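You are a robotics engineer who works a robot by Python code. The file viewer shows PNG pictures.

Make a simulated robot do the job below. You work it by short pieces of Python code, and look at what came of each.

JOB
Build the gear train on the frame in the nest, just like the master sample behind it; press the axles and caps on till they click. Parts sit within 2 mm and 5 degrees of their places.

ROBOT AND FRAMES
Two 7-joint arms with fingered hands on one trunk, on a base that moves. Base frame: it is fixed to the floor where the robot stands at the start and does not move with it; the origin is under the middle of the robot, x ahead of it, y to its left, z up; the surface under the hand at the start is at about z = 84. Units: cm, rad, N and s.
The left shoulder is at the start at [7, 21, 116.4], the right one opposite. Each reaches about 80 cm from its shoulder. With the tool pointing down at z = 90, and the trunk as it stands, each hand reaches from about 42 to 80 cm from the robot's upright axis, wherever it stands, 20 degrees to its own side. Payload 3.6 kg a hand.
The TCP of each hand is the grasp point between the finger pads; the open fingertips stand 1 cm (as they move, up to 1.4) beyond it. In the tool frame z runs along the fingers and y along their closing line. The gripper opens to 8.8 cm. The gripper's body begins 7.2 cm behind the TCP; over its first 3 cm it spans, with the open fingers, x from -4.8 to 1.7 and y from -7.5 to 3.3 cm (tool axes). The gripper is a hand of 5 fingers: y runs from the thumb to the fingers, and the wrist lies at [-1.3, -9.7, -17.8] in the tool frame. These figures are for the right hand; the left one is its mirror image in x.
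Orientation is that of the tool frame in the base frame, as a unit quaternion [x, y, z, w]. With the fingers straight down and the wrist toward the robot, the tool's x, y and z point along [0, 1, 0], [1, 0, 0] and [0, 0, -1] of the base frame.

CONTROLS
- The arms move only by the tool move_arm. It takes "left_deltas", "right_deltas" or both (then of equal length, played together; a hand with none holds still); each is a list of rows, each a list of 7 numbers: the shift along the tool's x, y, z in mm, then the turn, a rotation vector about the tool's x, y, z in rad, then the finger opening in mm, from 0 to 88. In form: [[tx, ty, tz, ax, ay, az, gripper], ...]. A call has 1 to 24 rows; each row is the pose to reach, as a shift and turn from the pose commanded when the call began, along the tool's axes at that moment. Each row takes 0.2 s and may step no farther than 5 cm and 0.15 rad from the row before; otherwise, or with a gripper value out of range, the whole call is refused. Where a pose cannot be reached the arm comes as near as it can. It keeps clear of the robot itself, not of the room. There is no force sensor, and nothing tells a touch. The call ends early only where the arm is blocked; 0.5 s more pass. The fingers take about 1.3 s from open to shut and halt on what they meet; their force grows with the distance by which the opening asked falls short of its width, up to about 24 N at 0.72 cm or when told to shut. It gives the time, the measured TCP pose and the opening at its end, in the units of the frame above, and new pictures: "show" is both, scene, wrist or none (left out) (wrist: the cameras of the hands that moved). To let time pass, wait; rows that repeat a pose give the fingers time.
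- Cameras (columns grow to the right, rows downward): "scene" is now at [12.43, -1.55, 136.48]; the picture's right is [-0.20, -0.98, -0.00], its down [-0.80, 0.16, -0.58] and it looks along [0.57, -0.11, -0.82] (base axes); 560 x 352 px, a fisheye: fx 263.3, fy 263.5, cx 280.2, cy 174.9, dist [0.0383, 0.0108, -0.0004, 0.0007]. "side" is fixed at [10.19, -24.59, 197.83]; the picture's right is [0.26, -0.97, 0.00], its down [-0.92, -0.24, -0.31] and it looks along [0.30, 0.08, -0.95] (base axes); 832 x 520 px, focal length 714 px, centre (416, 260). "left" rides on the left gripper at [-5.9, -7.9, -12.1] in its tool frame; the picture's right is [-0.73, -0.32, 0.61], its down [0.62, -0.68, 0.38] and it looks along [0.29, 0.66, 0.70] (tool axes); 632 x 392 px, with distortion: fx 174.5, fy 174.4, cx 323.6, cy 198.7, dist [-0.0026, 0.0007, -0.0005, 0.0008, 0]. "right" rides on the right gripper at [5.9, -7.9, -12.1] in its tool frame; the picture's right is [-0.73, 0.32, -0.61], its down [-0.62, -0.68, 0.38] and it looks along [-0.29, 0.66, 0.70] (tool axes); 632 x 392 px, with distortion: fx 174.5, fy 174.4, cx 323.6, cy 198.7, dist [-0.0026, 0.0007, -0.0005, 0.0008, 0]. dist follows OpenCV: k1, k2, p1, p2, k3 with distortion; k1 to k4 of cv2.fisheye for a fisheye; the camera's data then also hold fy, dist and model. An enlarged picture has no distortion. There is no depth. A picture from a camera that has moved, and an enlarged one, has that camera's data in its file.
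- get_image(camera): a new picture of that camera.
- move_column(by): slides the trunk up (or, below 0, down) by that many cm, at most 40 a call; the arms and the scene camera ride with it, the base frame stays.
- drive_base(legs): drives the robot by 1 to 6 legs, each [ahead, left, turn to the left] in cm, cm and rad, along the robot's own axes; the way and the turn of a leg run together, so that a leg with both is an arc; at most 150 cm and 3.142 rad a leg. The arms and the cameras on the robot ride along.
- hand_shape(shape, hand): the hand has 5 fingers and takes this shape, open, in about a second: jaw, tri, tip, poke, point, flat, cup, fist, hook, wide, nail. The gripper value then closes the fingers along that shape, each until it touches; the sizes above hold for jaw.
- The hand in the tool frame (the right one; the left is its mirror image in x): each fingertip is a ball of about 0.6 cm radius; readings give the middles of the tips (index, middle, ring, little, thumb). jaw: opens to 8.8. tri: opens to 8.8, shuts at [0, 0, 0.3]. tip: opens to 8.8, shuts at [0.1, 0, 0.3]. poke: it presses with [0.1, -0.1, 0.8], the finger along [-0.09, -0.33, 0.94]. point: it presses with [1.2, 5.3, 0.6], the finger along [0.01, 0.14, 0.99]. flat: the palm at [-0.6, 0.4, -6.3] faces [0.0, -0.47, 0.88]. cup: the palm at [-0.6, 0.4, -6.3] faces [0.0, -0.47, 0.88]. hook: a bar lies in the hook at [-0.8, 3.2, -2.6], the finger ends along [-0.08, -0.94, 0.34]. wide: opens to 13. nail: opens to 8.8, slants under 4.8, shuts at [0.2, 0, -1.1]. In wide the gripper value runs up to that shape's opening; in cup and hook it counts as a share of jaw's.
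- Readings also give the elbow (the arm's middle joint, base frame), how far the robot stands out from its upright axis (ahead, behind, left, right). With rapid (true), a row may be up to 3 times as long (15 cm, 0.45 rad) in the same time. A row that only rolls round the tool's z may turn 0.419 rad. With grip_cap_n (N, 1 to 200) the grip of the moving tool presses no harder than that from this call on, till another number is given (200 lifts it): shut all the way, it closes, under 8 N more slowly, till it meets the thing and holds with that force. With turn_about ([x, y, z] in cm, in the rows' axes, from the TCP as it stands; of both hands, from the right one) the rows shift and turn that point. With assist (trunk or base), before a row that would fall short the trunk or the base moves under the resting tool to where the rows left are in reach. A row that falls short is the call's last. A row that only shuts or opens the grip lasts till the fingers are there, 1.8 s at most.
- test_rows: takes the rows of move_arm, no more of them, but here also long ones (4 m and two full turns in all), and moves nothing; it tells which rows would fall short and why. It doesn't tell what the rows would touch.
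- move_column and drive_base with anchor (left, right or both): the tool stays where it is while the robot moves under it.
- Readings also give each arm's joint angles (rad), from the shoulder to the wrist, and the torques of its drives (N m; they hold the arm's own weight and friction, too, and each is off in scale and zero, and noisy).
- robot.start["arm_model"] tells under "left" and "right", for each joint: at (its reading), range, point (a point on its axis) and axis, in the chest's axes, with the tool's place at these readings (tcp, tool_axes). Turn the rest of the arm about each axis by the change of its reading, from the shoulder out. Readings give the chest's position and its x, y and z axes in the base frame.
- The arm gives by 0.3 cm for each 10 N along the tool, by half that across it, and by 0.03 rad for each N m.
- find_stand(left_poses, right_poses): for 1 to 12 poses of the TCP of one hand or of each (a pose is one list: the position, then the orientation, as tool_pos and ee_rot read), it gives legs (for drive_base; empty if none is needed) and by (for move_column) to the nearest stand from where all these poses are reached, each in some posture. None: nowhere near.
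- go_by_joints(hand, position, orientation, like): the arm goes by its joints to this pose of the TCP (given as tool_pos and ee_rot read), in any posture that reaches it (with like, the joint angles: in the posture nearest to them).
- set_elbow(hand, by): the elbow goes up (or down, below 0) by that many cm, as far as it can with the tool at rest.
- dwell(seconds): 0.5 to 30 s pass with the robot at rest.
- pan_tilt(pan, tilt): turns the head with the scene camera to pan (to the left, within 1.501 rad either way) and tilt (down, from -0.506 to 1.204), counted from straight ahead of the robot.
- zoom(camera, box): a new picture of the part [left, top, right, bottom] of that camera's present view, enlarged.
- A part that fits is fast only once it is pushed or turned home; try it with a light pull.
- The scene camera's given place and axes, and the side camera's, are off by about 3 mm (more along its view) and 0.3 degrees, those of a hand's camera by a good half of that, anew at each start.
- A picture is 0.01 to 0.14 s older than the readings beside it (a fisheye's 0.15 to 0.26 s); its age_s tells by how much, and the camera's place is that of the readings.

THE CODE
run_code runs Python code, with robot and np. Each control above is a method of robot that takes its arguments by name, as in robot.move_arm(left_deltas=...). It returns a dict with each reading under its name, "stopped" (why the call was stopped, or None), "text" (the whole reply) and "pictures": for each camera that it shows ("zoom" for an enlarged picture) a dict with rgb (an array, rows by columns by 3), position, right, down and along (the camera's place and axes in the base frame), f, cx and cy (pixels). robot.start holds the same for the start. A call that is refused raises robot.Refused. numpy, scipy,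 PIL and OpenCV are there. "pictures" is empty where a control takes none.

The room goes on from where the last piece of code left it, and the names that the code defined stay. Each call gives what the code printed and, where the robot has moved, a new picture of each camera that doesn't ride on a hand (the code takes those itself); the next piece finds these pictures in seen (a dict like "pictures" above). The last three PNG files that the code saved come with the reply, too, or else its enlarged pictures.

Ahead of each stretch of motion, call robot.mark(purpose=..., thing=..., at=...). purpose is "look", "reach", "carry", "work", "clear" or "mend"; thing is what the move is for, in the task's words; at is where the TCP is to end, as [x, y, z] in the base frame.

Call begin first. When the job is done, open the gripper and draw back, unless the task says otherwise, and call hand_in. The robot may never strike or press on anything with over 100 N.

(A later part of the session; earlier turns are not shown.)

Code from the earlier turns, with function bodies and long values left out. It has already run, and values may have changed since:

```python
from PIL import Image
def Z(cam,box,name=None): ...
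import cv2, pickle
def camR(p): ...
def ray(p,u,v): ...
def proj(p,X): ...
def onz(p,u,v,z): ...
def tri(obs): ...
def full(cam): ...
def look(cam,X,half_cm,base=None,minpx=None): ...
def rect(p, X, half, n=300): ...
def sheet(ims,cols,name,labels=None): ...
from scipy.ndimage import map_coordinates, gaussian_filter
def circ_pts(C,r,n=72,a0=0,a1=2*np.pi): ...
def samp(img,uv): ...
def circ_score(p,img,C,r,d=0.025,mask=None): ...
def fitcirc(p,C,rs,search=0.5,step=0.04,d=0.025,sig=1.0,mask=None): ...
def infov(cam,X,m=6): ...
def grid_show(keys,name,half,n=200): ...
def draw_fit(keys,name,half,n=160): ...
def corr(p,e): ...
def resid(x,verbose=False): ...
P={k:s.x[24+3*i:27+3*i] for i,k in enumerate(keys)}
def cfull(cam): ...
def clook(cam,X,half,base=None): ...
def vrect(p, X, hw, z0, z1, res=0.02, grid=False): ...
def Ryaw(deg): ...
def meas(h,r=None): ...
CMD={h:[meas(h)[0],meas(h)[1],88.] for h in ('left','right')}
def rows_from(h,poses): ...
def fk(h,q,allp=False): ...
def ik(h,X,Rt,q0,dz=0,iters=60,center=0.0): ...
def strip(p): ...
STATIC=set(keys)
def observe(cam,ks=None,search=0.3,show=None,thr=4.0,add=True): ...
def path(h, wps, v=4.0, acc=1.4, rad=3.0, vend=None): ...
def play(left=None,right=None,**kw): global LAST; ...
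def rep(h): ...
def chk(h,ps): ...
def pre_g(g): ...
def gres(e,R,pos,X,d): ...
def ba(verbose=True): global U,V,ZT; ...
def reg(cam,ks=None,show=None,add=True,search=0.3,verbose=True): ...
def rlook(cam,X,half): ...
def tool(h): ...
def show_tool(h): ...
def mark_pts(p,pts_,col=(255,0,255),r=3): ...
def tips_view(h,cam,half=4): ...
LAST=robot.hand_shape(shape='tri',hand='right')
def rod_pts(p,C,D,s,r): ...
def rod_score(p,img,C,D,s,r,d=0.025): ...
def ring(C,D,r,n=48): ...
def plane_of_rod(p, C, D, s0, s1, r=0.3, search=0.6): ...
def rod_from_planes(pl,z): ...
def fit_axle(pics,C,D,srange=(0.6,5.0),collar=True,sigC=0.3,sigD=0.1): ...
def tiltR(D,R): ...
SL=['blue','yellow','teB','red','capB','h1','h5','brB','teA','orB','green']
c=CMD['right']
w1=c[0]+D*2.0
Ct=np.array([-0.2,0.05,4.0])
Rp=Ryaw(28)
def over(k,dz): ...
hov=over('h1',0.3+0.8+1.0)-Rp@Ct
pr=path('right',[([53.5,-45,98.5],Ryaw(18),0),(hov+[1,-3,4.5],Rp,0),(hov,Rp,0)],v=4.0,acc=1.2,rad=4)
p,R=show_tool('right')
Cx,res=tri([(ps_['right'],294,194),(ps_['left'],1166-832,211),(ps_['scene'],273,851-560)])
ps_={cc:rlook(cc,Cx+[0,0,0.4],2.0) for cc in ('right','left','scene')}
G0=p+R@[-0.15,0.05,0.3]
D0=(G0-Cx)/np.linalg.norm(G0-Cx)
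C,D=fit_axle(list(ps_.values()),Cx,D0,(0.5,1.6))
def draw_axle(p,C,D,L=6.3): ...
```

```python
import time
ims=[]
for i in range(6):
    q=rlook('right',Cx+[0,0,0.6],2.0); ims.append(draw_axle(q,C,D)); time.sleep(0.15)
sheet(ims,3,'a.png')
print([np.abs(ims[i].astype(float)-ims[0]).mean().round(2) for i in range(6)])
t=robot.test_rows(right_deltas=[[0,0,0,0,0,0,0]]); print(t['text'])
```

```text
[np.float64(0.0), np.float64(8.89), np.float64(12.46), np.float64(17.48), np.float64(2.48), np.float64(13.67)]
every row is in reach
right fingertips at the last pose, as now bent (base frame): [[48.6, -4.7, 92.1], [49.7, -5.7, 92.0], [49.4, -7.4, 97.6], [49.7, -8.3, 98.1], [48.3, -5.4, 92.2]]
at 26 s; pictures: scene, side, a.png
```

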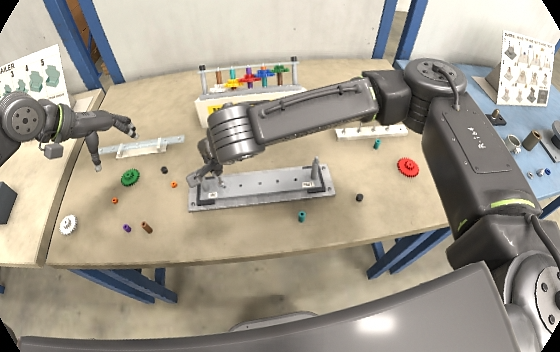

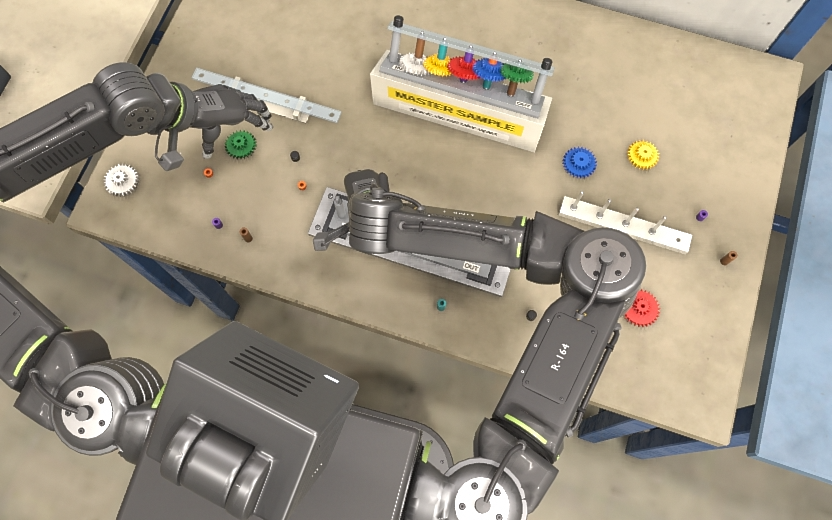

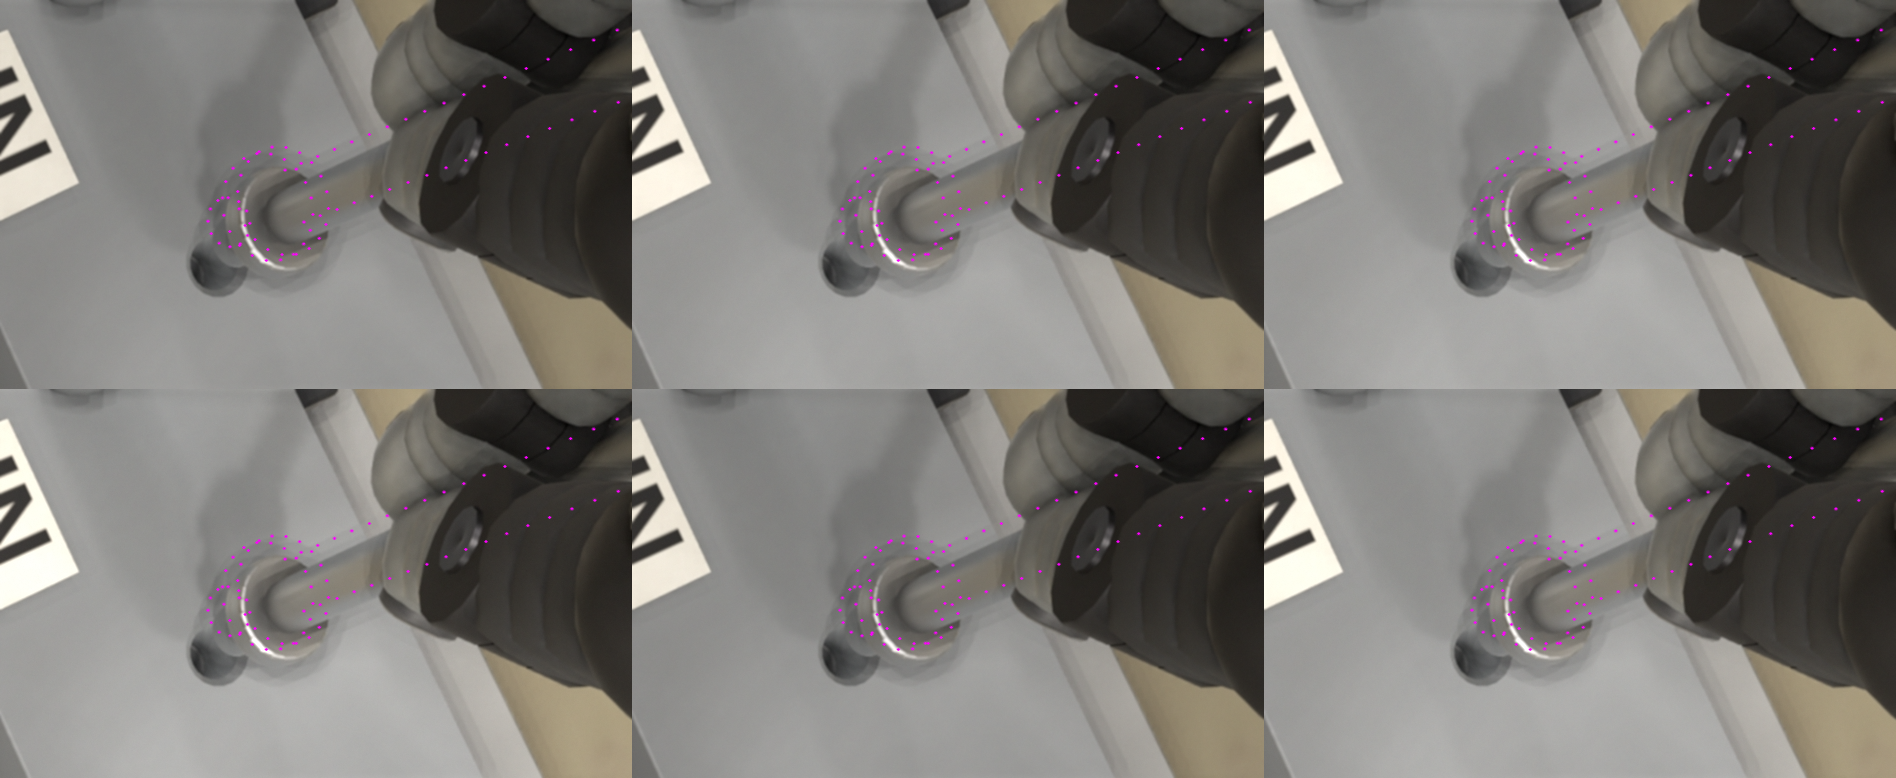

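```python
LAST=robot.dwell(seconds=0.5); rep('right'); print(LAST['right_fingertips'])
reg('right',add=False); p,R=show_tool('right'); reg('scene',['brA','capB','h3','h5','orB','teA','green'],add=False); reg('left',add=False)
ps_={cc:rlook(cc,Cx+[0,0,0.4],2.0) for cc in ('right','left','scene')}
print([(cc,ps_[cc]['age_s']) for cc in ps_])
sheet([draw_axle(ps_[cc],C,D) for cc in ps_],3,'a.png',list(ps_))
```

```text
right t 26.1 pos [48.89 -5.25 92.26] err [ 0.074  0.03  -0.167] rot err [-0.001  0.005 -0.002] open 0.01 q [ 1.52  0.37 -1.72  1.99  0.83 -1.21  1.31] chest z 116.52
[[0.59, 0.12, 0.33], [-0.78, 0.57, 0.39], [-2.1, -0.55, -5.21], [-3.09, -0.57, -5.74], [0.2, -0.45, 0.17]]
right reg ['brA', 'capA', 'green', 'h1', 'h2', 'h3', 'h4', 'orA', 'orB', 'puA'] G world [-0.008 -0.021  0.067] [-0.014 -0.009 -0.052] max 0.037
right cam-tool [48.884 -5.293 92.399] minus cmd [ 0.068 -0.013 -0.028] minus reading [-0.006 -0.043  0.139] rot [-0.003  0.004 -0.002]
scene reg ['brA', 'capB', 'h3', 'h5', 'orB', 'teA', 'green'] G world [-0.004 -0.007 -0.021] [ 0.027  0.007 -0.022] max 0.011
left reg ['brA', 'capA', 'h1', 'h2', 'h3', 'h4', 'h5', 'orA', 'orB', 'puA', 'teA'] G world [-0.032  0.011  0.055] [-0.034 -0.044  0.082] max 0.029
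[('right', 0.046), ('left', 0.029), ('scene', 0.211)]
at 26 s; pictures: scene, side, a.png
```

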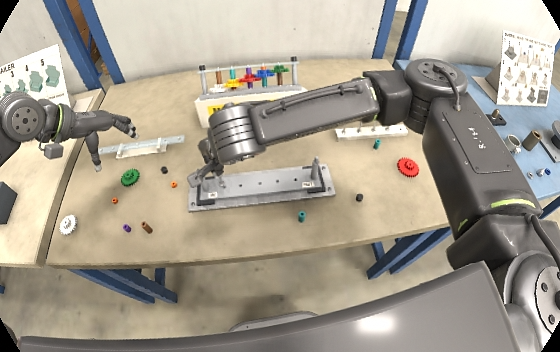

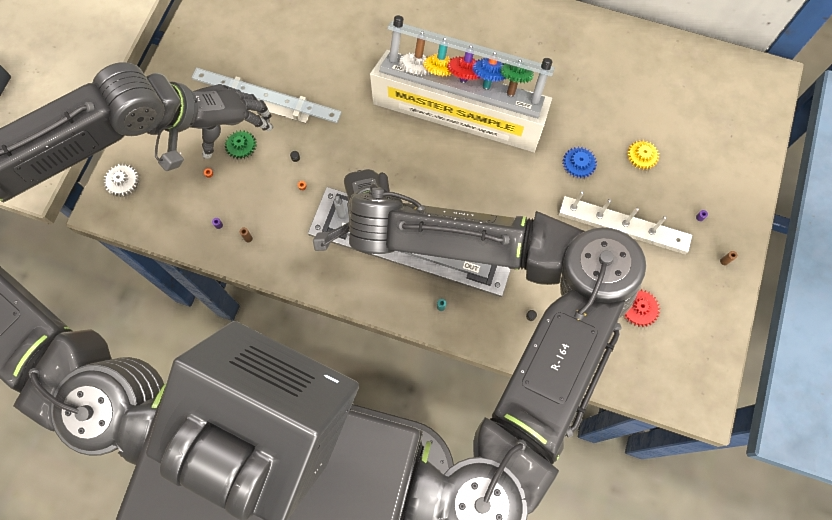

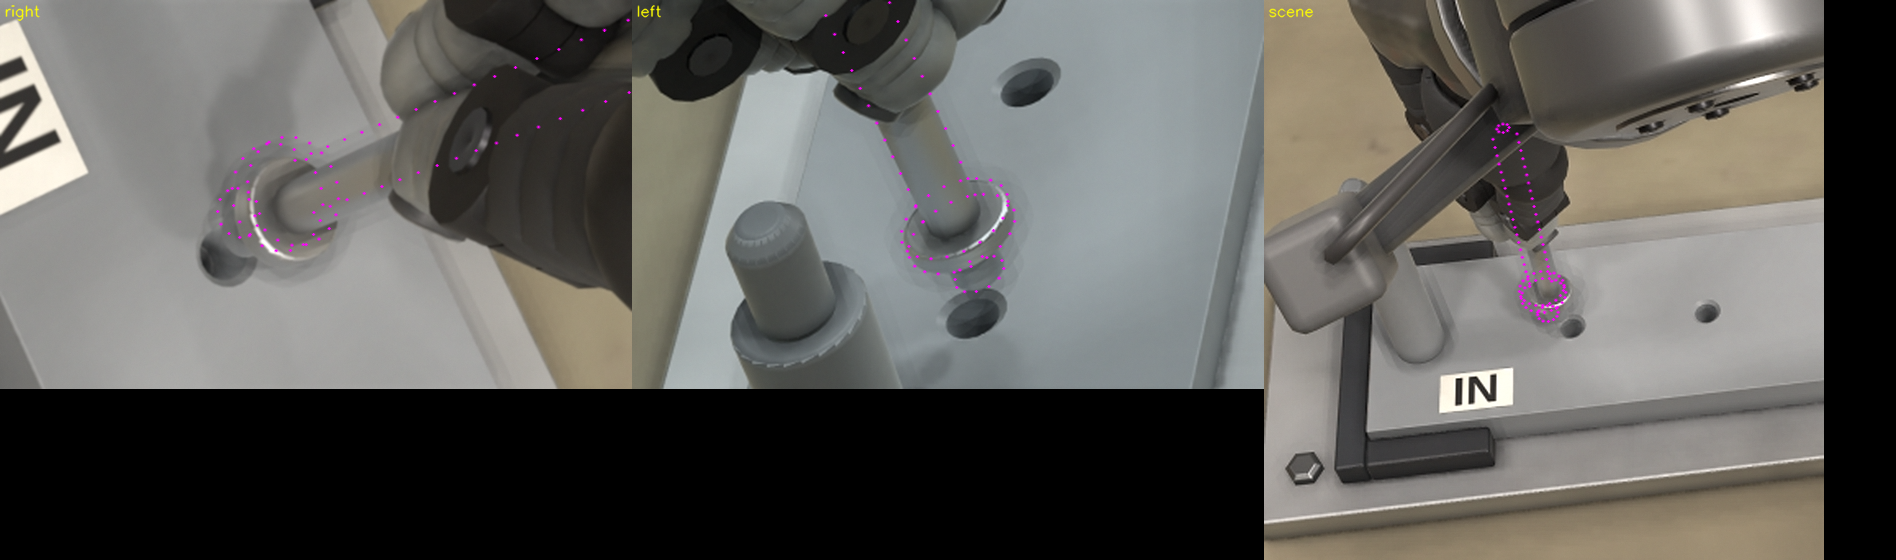

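```python
def axle_score_grid(pics,Gp,C0,span=0.6,step=0.1,zspan=0.3):
    # coarse search of the collar's place, the axis passing through the grip point Gp
    imgs=[gaussian_filter(q['rgb'].astype(float),(2,2,0)) for q in pics]; best=(-1,None,None); s=np.linspace(0.5,1.6,6)
    for dz in np.arange(-zspan,zspan+1e-6,step):
      for dx in np.arange(-span,span+1e-6,step):
        for dy in np.arange(-span,span+1e-6,step):
            c=C0+[dx,dy,dz]; d=(Gp-c)/np.linalg.norm(Gp-c); q=ring(c,d,0.57,16); v=(q-c)/0.57; sc=0
            for pp,img in zip(pics,imgs):
                ab=samp(img,proj(pp,np.array([q-0.06*v,q+0.06*v,q-0.14*v]))); sc+=np.sqrt(np.linalg.norm(ab[0]-ab[1],axis=-1)+1).mean()
            if sc>best[0]: best=(sc,c,d)
    return best
Cx,res=tri([(ps_['right'],298,207),(ps_['left'],953-632,220),(ps_['scene'],1550-1264,293)]); print(Cx,res)
D0=(G0-Cx)/np.linalg.norm(G0-Cx)
C,D=fit_axle(list(ps_.values()),Cx,D0,(0.5,1.6)); print(C,D,D0,R.T@(C-p),R.T@(C+D*3.4-p))
sheet([draw_axle(ps_[cc],C,D) for cc in ps_],3,'a.png',list(ps_))
```

```text
[48.767 -5.218 88.467] [0.039 0.022 0.061]
[48.799 -5.235 88.74 ] [0.075 0.002 0.997] [ 0.064 -0.052  0.997] [ 0.095 -0.028  3.659] [-0.02   0.18   0.267]
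at 26 s; pictures: a.png
```

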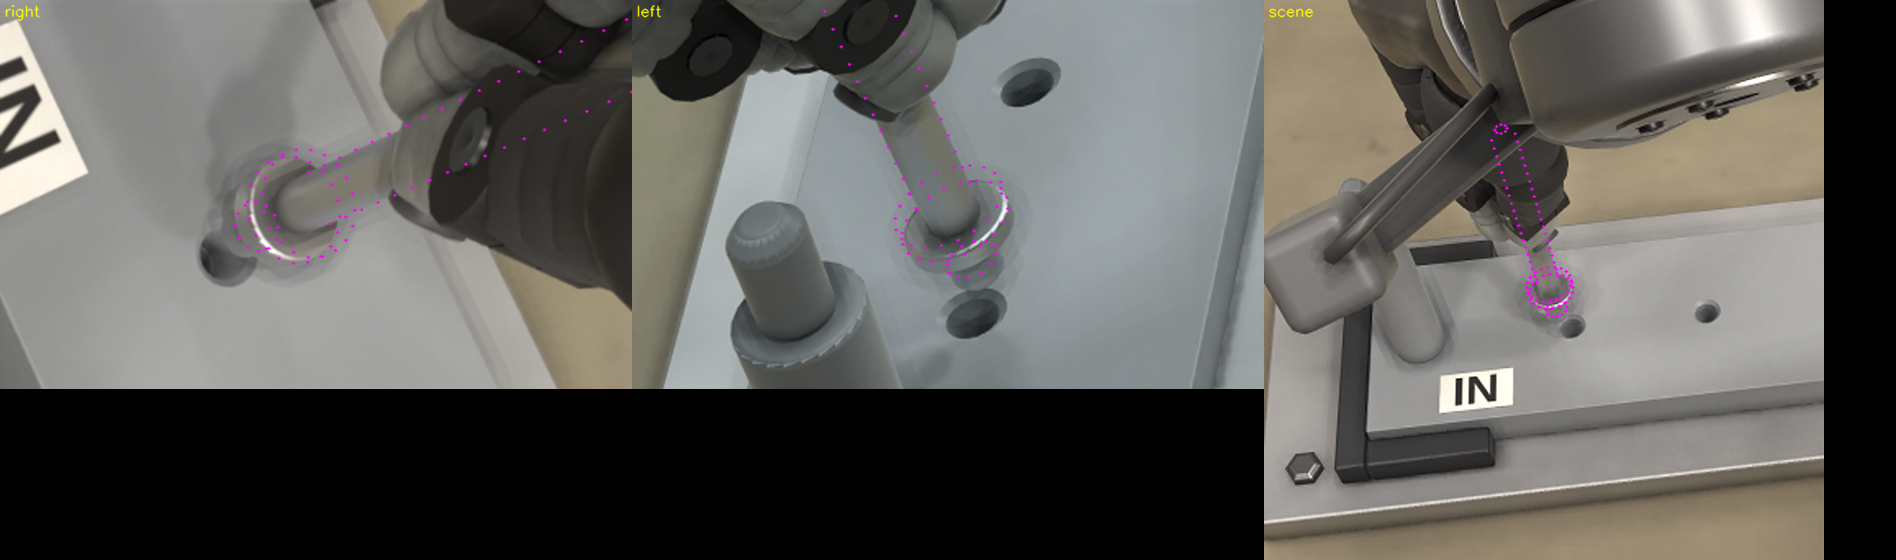

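```python
def rim_fit(q,C0,r,search=0.4,back=-0.75,d=0.025):
    t=np.linspace(0,2*np.pi,72,endpoint=False); w=q['position']-C0; w[2]=0; w/=np.linalg.norm(w)
    m=(np.cos(t)*w[0]+np.sin(t)*w[1])>back
    return fitcirc(q,C0,r,search=search,step=0.03,d=d,mask=m)
def ring_view(q,C,rs,half=1.0,n=300,col=(255,0,255)):
    im=rect(q,C,half,n)
    for r in rs:
        for t in np.linspace(0,6.283,16,endpoint=False):
            cv2.circle(im,(int((n/2-0.5+r/half*n/2*np.cos(t))*16),int((n/2-0.5+r/half*n/2*np.sin(t))*16)),20,col,-1,cv2.LINE_AA,4)
    return im
obs=[];ims=[]
for cc,q in ps_.items():
    Cc,sc=rim_fit(q,Cx,[0.56],search=0.25); obs.append((q,*proj(q,Cc))); ims.append(ring_view(q,Cc,[0.56,0.3])); print(cc,Cc,sc)
print(tri(obs),tri(obs[:2]))
C=tri(obs)[0]
ims+=[vrect(q,C,1.5,C[2]-2.5,C[2]+3.5,0.01,True) for q in ps_.values()]
sheet(ims,3,'a.png')
```

```text
right [48.757 -5.231 88.467] 7.5992203591805065
left [48.754 -5.267 88.467] 7.327863531978046
scene [48.842 -5.216 88.467] 5.822523966490142
(array([48.747, -5.224, 88.535]), array([0.026, 0.015, 0.039])) (array([48.739, -5.229, 88.507]), array([0.005, 0.005]))
at 26 s; pictures: a.png
```

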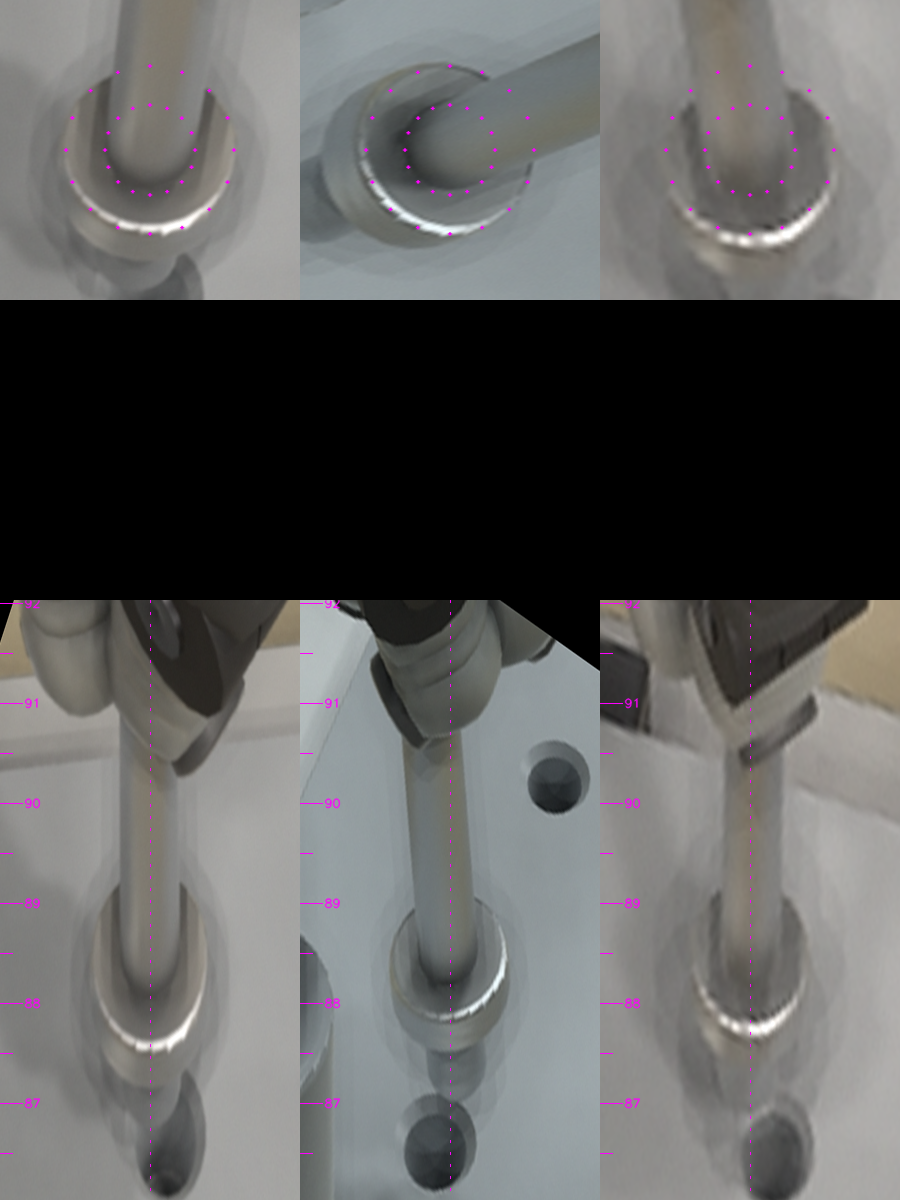

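```python
def align(h,C,D,Ctarget):
    p,R=tool(h); Rc=tiltR(D,np.eye(3)).T
    p2=np.asarray(Ctarget)+Rc@(p-C)
    return CMD[h][0]+(p2-p),Rc@CMD[h][1]
def meas_axle(Cg,camsl=('right','left'),name='a.png',search=0.35):
    ps_={cc:rlook(cc,Cg+[0,0,0.6],2.2) for cc in camsl}
    obs=[];ims=[]
    for cc,q in ps_.items():
        Cc,sc=rim_fit(q,Cg,[0.56],search=search); obs.append((q,*proj(q,Cc))); ims.append(ring_view(q,Cc,[0.56,0.3],n=300))
    C,res=tri(obs)
    N=[];info=[]
    for cc,q in ps_.items():
        img=gaussian_filter(q['rgb'].astype(float),(1,1,0)); w=C-q['position']; w[2]=0; w/=np.linalg.norm(w); a=np.array([w[1],-w[0],0])
        g=np.arange(-0.25,0.25,0.005); sc=[]
        for x in g:
            d=np.array([0,0,1.])+x*a; d/=np.linalg.norm(d); sc.append(rod_score(q,img,C,d,np.linspace(0.7,2.0,20),0.3,0.03))
        x=g[np.argmax(sc)]; d=np.array([0,0,1.])+x*a; n=np.cross(C-q['position'],d); N.append(n/np.linalg.norm(n)); info.append(round(x,3))
    N=np.array(N); D=np.r_[np.linalg.lstsq(N[:,:2],-N[:,2],rcond=None)[0],1]; D/=np.linalg.norm(D)
    vs=[]
    for q,im0 in zip(ps_.values(),ims):
        q2=dict(q); q2['rgb']=draw_axle(q,C,D); vs.append(np.concatenate([im0,vrect(q2,C,1.5,C[2]-2.6,C[2]+2.8,0.01,True)],0))
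    sheet(vs,len(vs),name)
    print('collar',C,'res',res,'D',D,info)
    return C,D
C=np.array([48.745,-5.228,88.52]); D=np.array([0.078,-0.008,1]); D/=np.linalg.norm(D); print(P['h1'])
Ctar=P['h1']+[0,0,1.1+0.35]
pc,Rc=align('right',C,D,Ctar)
pr=path('right',[(pc,Rc,0)],v=1.0,acc=0.8); print(len(pr))
play(right=pr+pr[-1:])
print(LAST['right_fingertips'])
reg('right',add=False,verbose=False); p,R=show_tool('right'); reg('left',add=False,verbose=False)
C,D=meas_axle(Ctar); print('pin end off',C-1.1*D-P['h1'])
```

```text
[48.954 -5.433 86.327]
4
right t 27.2 pos [48.77 -5.41 91.72] err [0.046 0.044 0.038] rot err [-0.001  0.009 -0.001] open 0.01 q [ 1.5   0.37 -1.75  2.03  0.71 -1.24  1.36] chest z 116.52
[[0.59, 0.12, 0.33], [-0.78, 0.57, 0.39], [-2.1, -0.55, -5.21], [-3.09, -0.57, -5.74], [0.2, -0.45, 0.17]]
right cam-tool [48.751 -5.432 91.735] minus cmd [0.028 0.022 0.053] minus reading [-0.019 -0.022  0.015] rot [-0.004  0.007 -0.002]
collar [48.9   -5.332 87.869] res [0.024 0.024] D [ 0.03  -0.025  0.999] [np.float64(0.02), np.float64(-0.02)]
pin end off [-0.088  0.129  0.443]
at 27 s; pictures: scene, side, a.png
```

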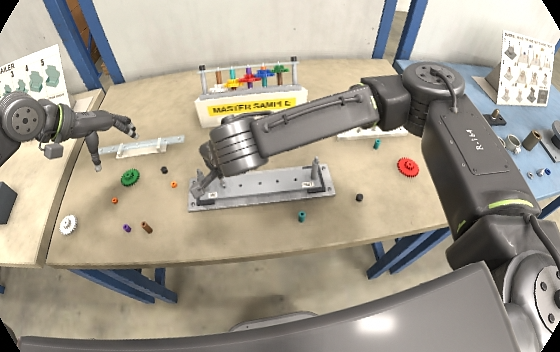

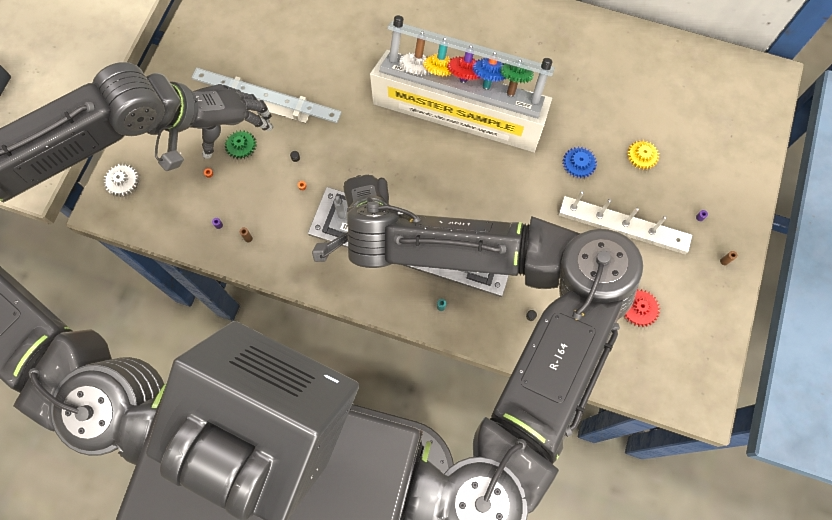

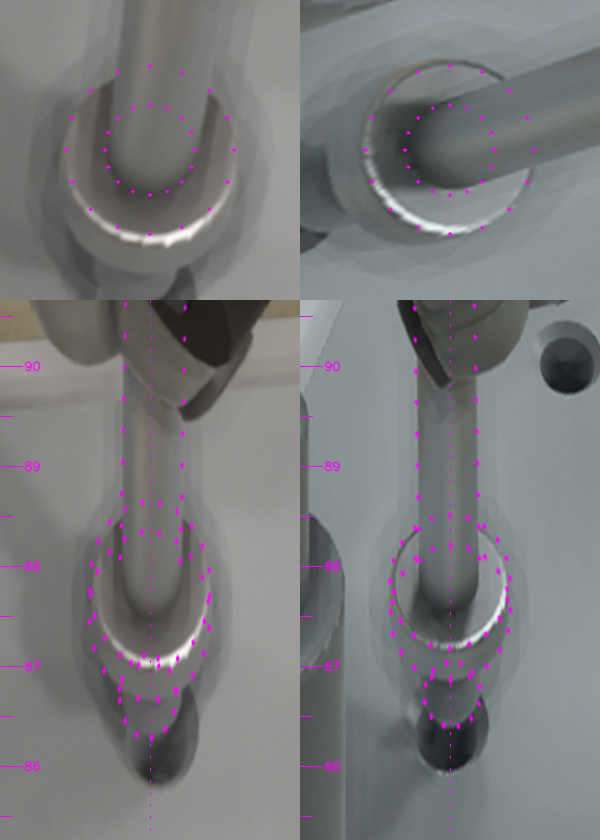

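```python
c=CMD['right']; d=np.array([0.035,-0.095,0])
robot.mark(purpose='work',thing='axle',at=(c[0]+d+[0,0,-1.25]).tolist())
pr=[(c[0]+d+[0,0,z],c[1],0) for z in (-0.1,-0.35,-0.65,-0.95,-1.25,-1.25)]
tq0=np.array(LAST['right_joint torques'])
play(right=pr)
print(LAST['right_fingertips'],np.array(LAST['right_joint torques'])-tq0)
STATIC.discard('h1')
reg('right',add=False,verbose=False); p,R=show_tool('right'); reg('left',add=False,verbose=False)
C,D=meas_axle(P['h1']+[0,0,0.45]); print('collar off',C-P['h1'],R.T@(C-p))
```

```text
right t 29.0 pos [48.78 -5.64 90.55] err [ 0.021 -0.091  0.118] rot err [-0.002  0.007 -0.001] open 0.01 q [ 1.48  0.37 -1.77  2.02  0.68 -1.23  1.36] chest z 116.52
[[0.67, 0.23, 0.43], [-0.77, 0.26, 0.21], [-1.99, -0.5, -5.27], [-3.09, -0.57, -5.74], [0.05, -0.29, 0.23]] [ 0.07  0.1  -0.07  0.02  0.16  0.04 -0.03]
right cam-tool [48.768 -5.622 90.453] minus cmd [ 0.009 -0.073  0.02 ] minus reading [-0.012  0.018 -0.097] rot [-0.004  0.006 -0.002]
collar [48.971 -5.408 86.723] res [0.005 0.005] D [0.062 0.019 0.998] [np.float64(-0.025), np.float64(-0.065)]
collar off [0.017 0.025 0.397] [0.259 0.065 3.731]
at 29 s; pictures: scene, side, a.png
```

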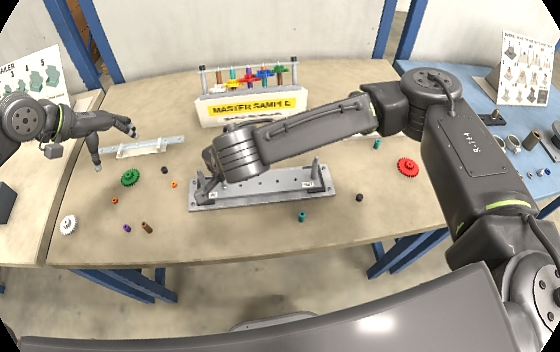

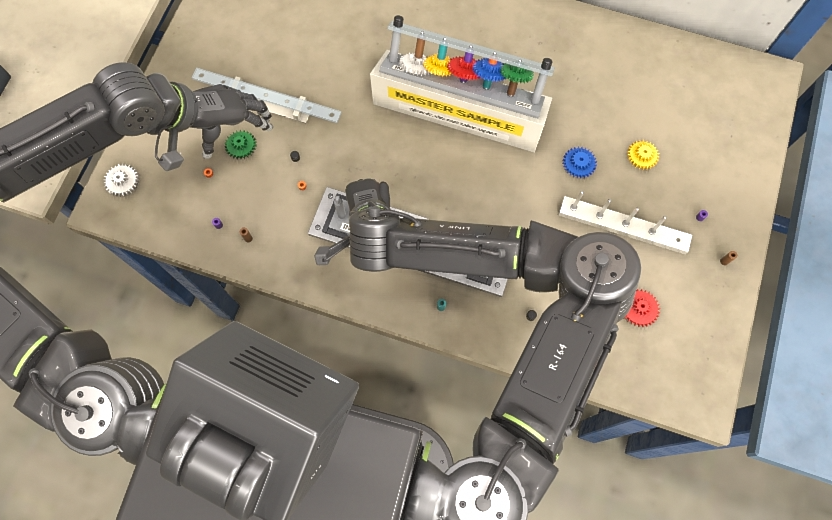

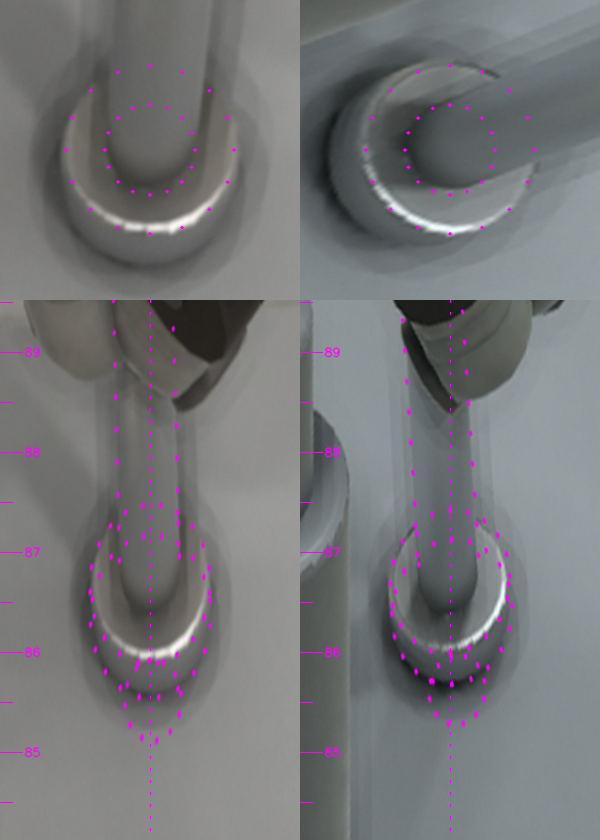

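```python
c=CMD['right']; d=np.array([0.0,0.06,0])
pr=[(c[0]+d+[0,0,z],c[1],0) for z in (-0.2,-0.45,-0.45)]
play(right=pr)
print(LAST['right_fingertips'],np.array(LAST['right_joint torques'])-tq0)
reg('right',add=False,verbose=False); p,R=show_tool('right'); reg('left',add=False,verbose=False)
C,D=meas_axle(P['h1']+[0,0,0.35]); print('collar off',C-P['h1'],R.T@(C-p))
q=rlook('left',p+[0,0,-1],4); Image.fromarray(q['rgb']).save('b.png')
```

```text
right t 30.3 pos [48.79 -5.6  89.99] err [ 0.031 -0.111  0.008] rot err [-0.003  0.005 -0.001] open 0.01 q [ 1.47  0.37 -1.77  2.02  0.66 -1.23  1.36] chest z 116.65
[[0.66, 0.1, 0.34], [-0.83, 0.0, 0.11], [-2.09, -0.4, -5.39], [-3.09, -0.54, -5.9], [0.09, -0.23, 0.25]] [-0.32  0.29 -0.26 -0.53  0.08  0.23 -0.02]
right cam-tool [48.674 -5.628 90.106] minus cmd [-0.085 -0.139  0.123] minus reading [-0.116 -0.028  0.116] rot [-0.004  0.006 -0.003]
collar [49.013 -5.398 86.54 ] res [0.004 0.004] D [ 0.093 -0.149  0.985] [np.float64(0.12), np.float64(-0.035)]
collar off [0.058 0.035 0.213] [0.204 0.2   3.578]
at 30 s; pictures: scene, side, a.png, b.png
```

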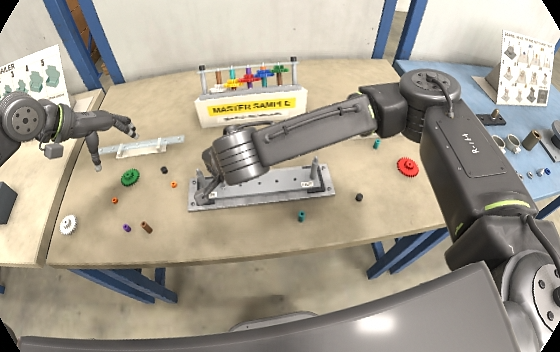

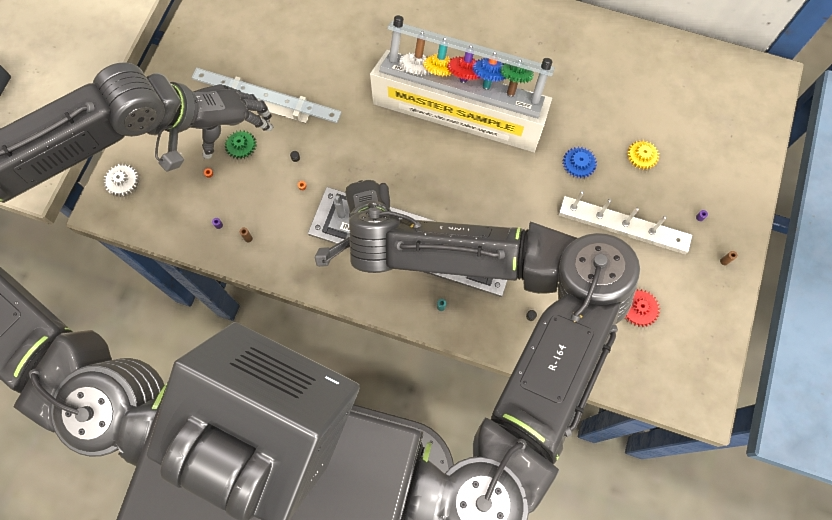

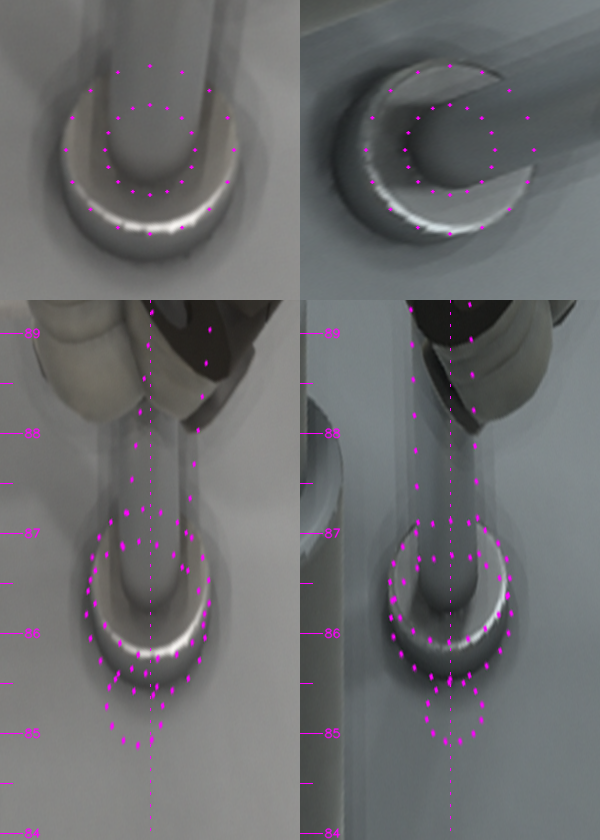

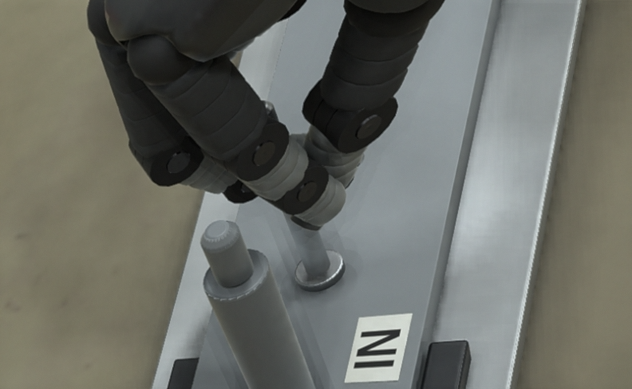

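```python
c=CMD['right']
pr=[(c[0]+[0,0,z],c[1],0) for z in (0.4,0.9,0.9)]
play(right=pr)
print(LAST['right_fingertips'],np.array(LAST['right_joint torques'])-tq0)
reg('right',add=False,verbose=False); p,R=show_tool('right'); reg('left',add=False,verbose=False)
C,D=meas_axle(P['h1']+[0,0,0.35]); print('collar off',C-P['h1'],R.T@(C-p))
q=rlook('left',p+[0,0,-1],4); Image.fromarray(q['rgb']).save('b.png')
```

```text
right t 31.1 pos [48.84 -5.58 90.72] err [ 0.081 -0.091 -0.162] rot err [-0.004  0.008 -0.001] open 0.01 q [ 1.48  0.37 -1.76  2.02  0.69 -1.24  1.36] chest z 116.53
[[0.72, 0.05, 0.36], [-0.7, 0.15, 0.26], [-2.11, -0.35, -5.48], [-3.09, -0.54, -5.9], [-0.02, -0.16, 0.32]] [ 2.4  -0.63  2.51  0.48 -0.44  0.78  0.06]
right cam-tool [48.838 -5.635 90.716] minus cmd [ 0.08  -0.146 -0.167] minus reading [-0.002 -0.055 -0.004] rot [-0.005  0.008 -0.003]
collar [49.085 -5.355 86.805] res [0.003 0.003] D [0.038 0.011 0.999] [np.float64(-0.015), np.float64(-0.04)]
collar off [0.131 0.078 0.479] [0.305 0.132 3.914]
at 31 s; pictures: scene, side, a.png, b.png
```

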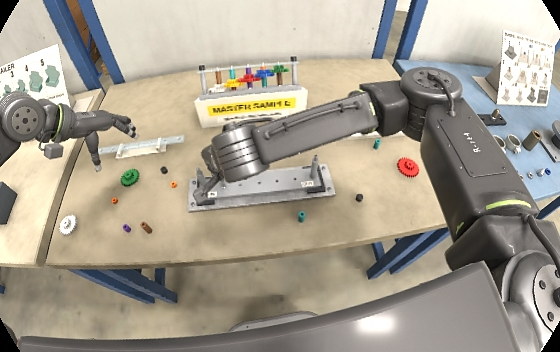

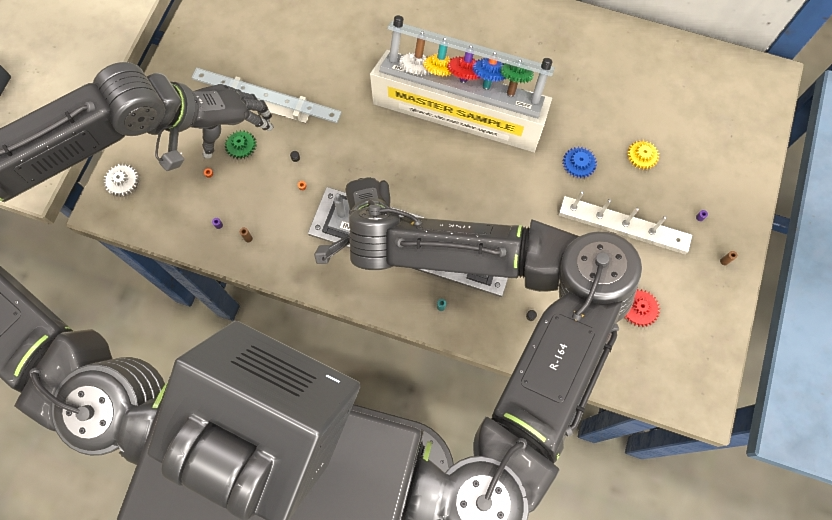

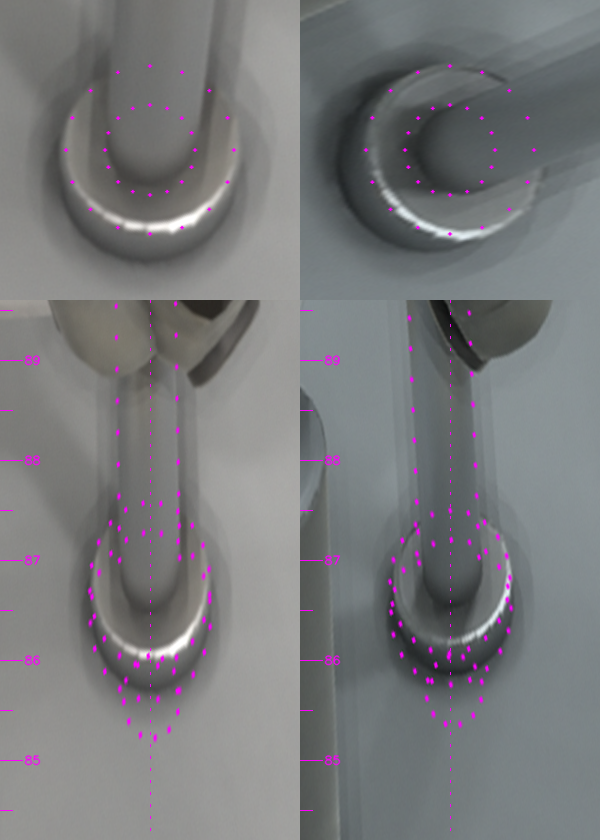

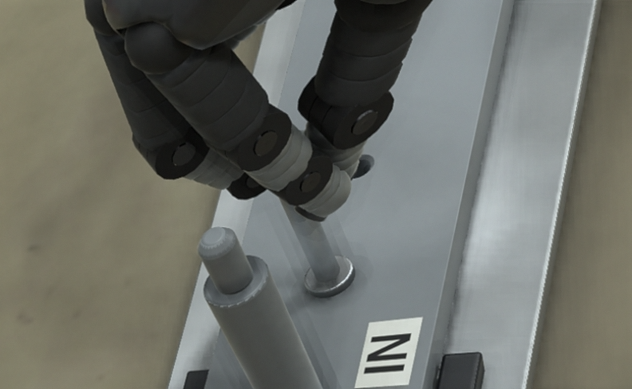

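```python
TL=lambda:[k for k in sorted(STATIC) if k[0]!='h']
reg('right',TL(),add=False); reg('left',TL(),add=False); reg('scene',TL(),add=False)
def meas_hole(k,camsl):
    obs=[]
    for cc in camsl:
        q=rlook(cc,P[k],2); Cc,sc=fitcirc(q,P[k],[0.405],search=0.4,step=0.04,d=0.03)
        if sc>4.5: obs.append((q,*proj(q,Cc)))
        print('  ',k,cc,(Cc-P[k]).round(2),round(sc,1))
    if len(obs)>1:
        X,res=tri(obs); print(k,X-P[k],res); return X
for k in ('h2','h3','h5'): meas_hole(k,('right','left','scene'))
C,D=meas_axle(P['h1']+[0,0,0.35]); print('collar off',C-P['h1'])
```

```text
right reg ['brA', 'capA', 'green', 'orA', 'orB', 'puA'] G world [-0.041  0.006 -0.018] [-0.026  0.043 -0.033] max 0.005
left reg ['brA', 'capA', 'orA', 'orB', 'puA', 'teA'] G world [-0.017  0.005  0.05 ] [-0.012 -0.003  0.071] max 0.033
scene reg ['brA', 'capA', 'capB', 'green', 'orA', 'orB', 'puA', 'red', 'teA', 'teB', 'white'] G world [ 0.009 -0.013 -0.031] [ 0.035  0.014 -0.009] max 0.007
   h2 right [ 0.28 -0.04  0.  ] 7.1
   h2 left [ 0.15 -0.18  0.  ] 6.3
   h2 scene [0.21 0.06 0.  ] 6.1
h2 [0.085 0.046 0.239] [0.026 0.005 0.031]
   h3 right [ 0.27 -0.11  0.  ] 7.8
   h3 left [-0.04  0.32  0.  ] 3.7
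   h3 scene [0.2  0.04 0.  ] 6.4
h3 [0.082 0.046 0.234] [0.028 0.028]
   h5 right [ 0.25 -0.25  0.  ] 5.9
   h5 left [-0.06 -0.41  0.  ] 2.8
   h5 scene [0.19 0.02 0.  ] 6.4
h5 [0.055 0.067 0.259] [0.026 0.026]
collar [49.085 -5.356 86.805] res [0.003 0.003] D [0.038 0.011 0.999] [np.float64(-0.015), np.float64(-0.04)]
collar off [0.131 0.077 0.478]
at 31 s; pictures: a.png
```

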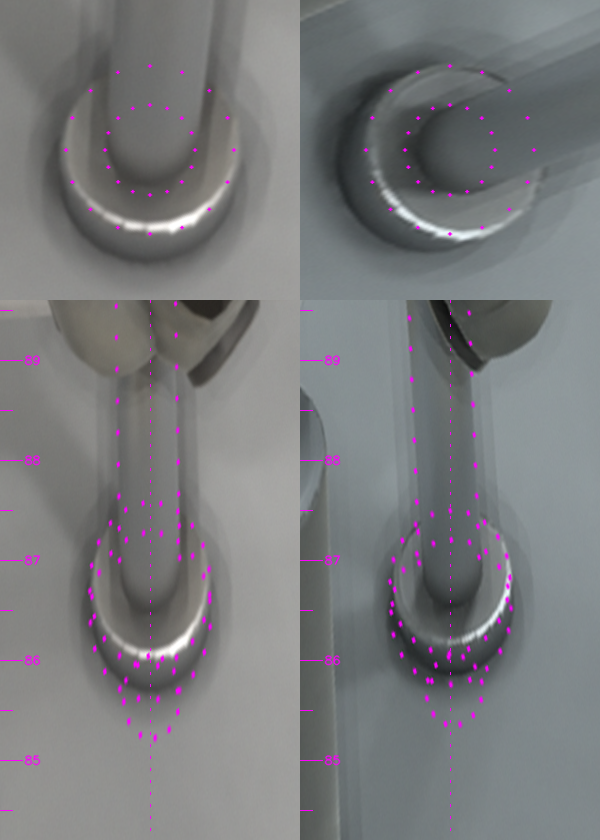

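```python
c=CMD['right']; b=c[0]+[0,0.05,-0.72]
robot.mark(purpose='clear',thing='axle',at=(b+[0,0,6]).tolist())
play(right=[(c[0]+[0,0.02,-0.4],c[1],0),(b,c[1],0),(b,c[1],24)])
reg('right',TL(),add=False,verbose=False); reg('left',TL(),add=False,verbose=False); reg('scene',TL(),add=False,verbose=False)
for k in ('h2','h3'): meas_hole(k,('right','left','scene'))
C,D=meas_axle(P['h1']+[0,0,0.25]); print('collar off',C-P['h1'])
q=rlook('left',P['h1']+[0,0,3],5); Image.fromarray(draw_axle(q,P['h1']+[0,0,0.25],np.array([0,0,1.]))).save('b.png')
```

```text
right t 32.8 pos [48.79 -5.43 90.22] err [0.031 0.009 0.058] rot err [-0.003  0.005 -0.001] open 2.53 q [ 1.47  0.37 -1.77  2.02  0.67 -1.23  1.36] chest z 116.62
   h2 right [0.08 0.04 0.  ] 7.6
   h2 left [0.05 0.08 0.  ] 6.5
   h2 scene [0.06 0.05 0.  ] 6.0
h2 [ 0.07   0.05  -0.012] [0.017 0.017 0.002]
   h3 right [0.07 0.05 0.  ] 7.4
   h3 left [0.05 0.08 0.  ] 5.2
   h3 scene [0.06 0.05 0.  ] 6.4
h3 [ 0.06   0.053 -0.005] [0.011 0.016 0.005]
collar [49.003 -5.383 86.562] res [0.01 0.01] D [ 0.011 -0.002  1.   ] [np.float64(0.0), np.float64(-0.01)]
collar off [0.048 0.05  0.235]
at 33 s; pictures: scene, side, a.png, b.png
```

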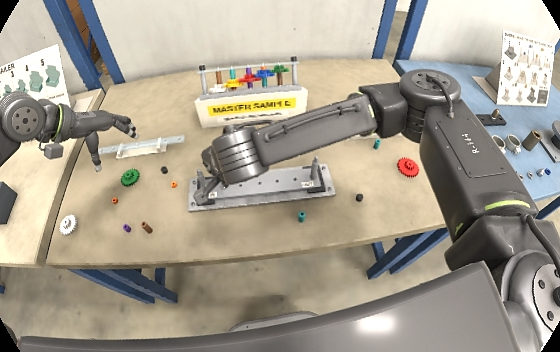

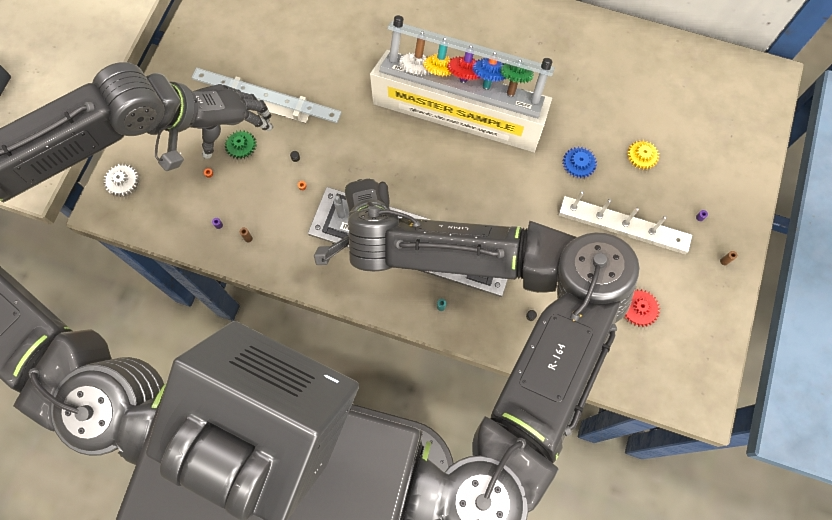

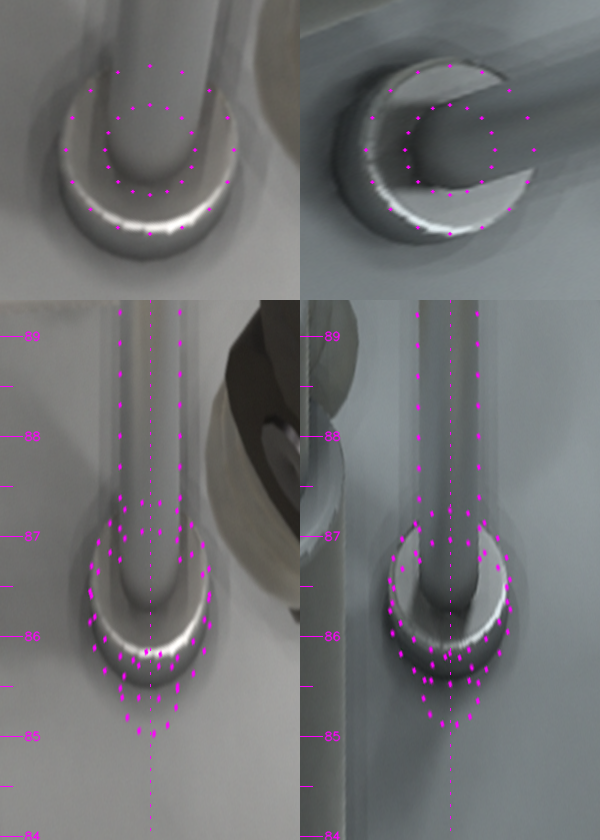

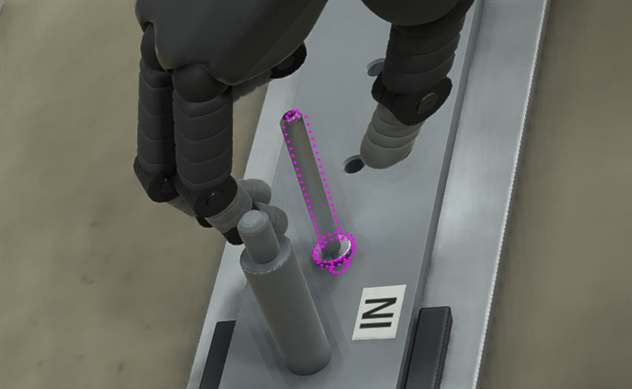

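```python
for k in ('h1','h2','h3','h4','h5','p0','p6'): P[k]=P[k]+[0.06,0.05,0]
GOFF=np.array([-0.05,0.1,0])
def goto_axle(k,yaw=10):
    c=CMD['right']; Rg=Ryaw(yaw); tgt=np.array([P[k][0],P[k][1],89.7])-Rg@GOFF+[0.04,0.03,0]
    up=c[0].copy(); up[2]=97.5
    pr=path('right',[(up,c[1],26),(tgt+[0,0,7],Rg,26),(tgt,Rg,22)],v=4.2,acc=1.2,rad=3.0)
    print(len(pr)); 
    if not chk('right',pr): return
    robot.mark(purpose='reach',thing='axle',at=tgt.tolist())
    play(right=pr)
    reg('right',TL(),add=False); p,R=show_tool('right')
    print('axle in tool',R.T@(P[k]+[0,0,3.6]-p))
    Image.fromarray(tips_view('right','right',3.5)).save('a.png')
goto_axle('a4')
```

```text
18
right t 37.9 pos [ 60.12 -51.97  89.66] err [ 0.11 -0.11 -0.04] rot err [-0.003  0.003 -0.005] open 2.22 q [ 1.54  1.24 -1.81  1.51  1.47 -0.66  0.17] chest z 116.5
right reg ['a1', 'a2', 'a3', 'a4', 'blue', 'brB', 'teB', 'yellow'] G world [-0.022 -0.015 -0.016] [ 0.021  0.002 -0.022] max 0.019
right cam-tool [ 59.984 -51.934  89.653] minus cmd [-0.026 -0.074 -0.047] minus reading [-0.136  0.036 -0.007] rot [-0.004  0.002 -0.003]
axle in tool [-0.003  0.095  0.219]
at 38 s; pictures: scene, side, a.png
```

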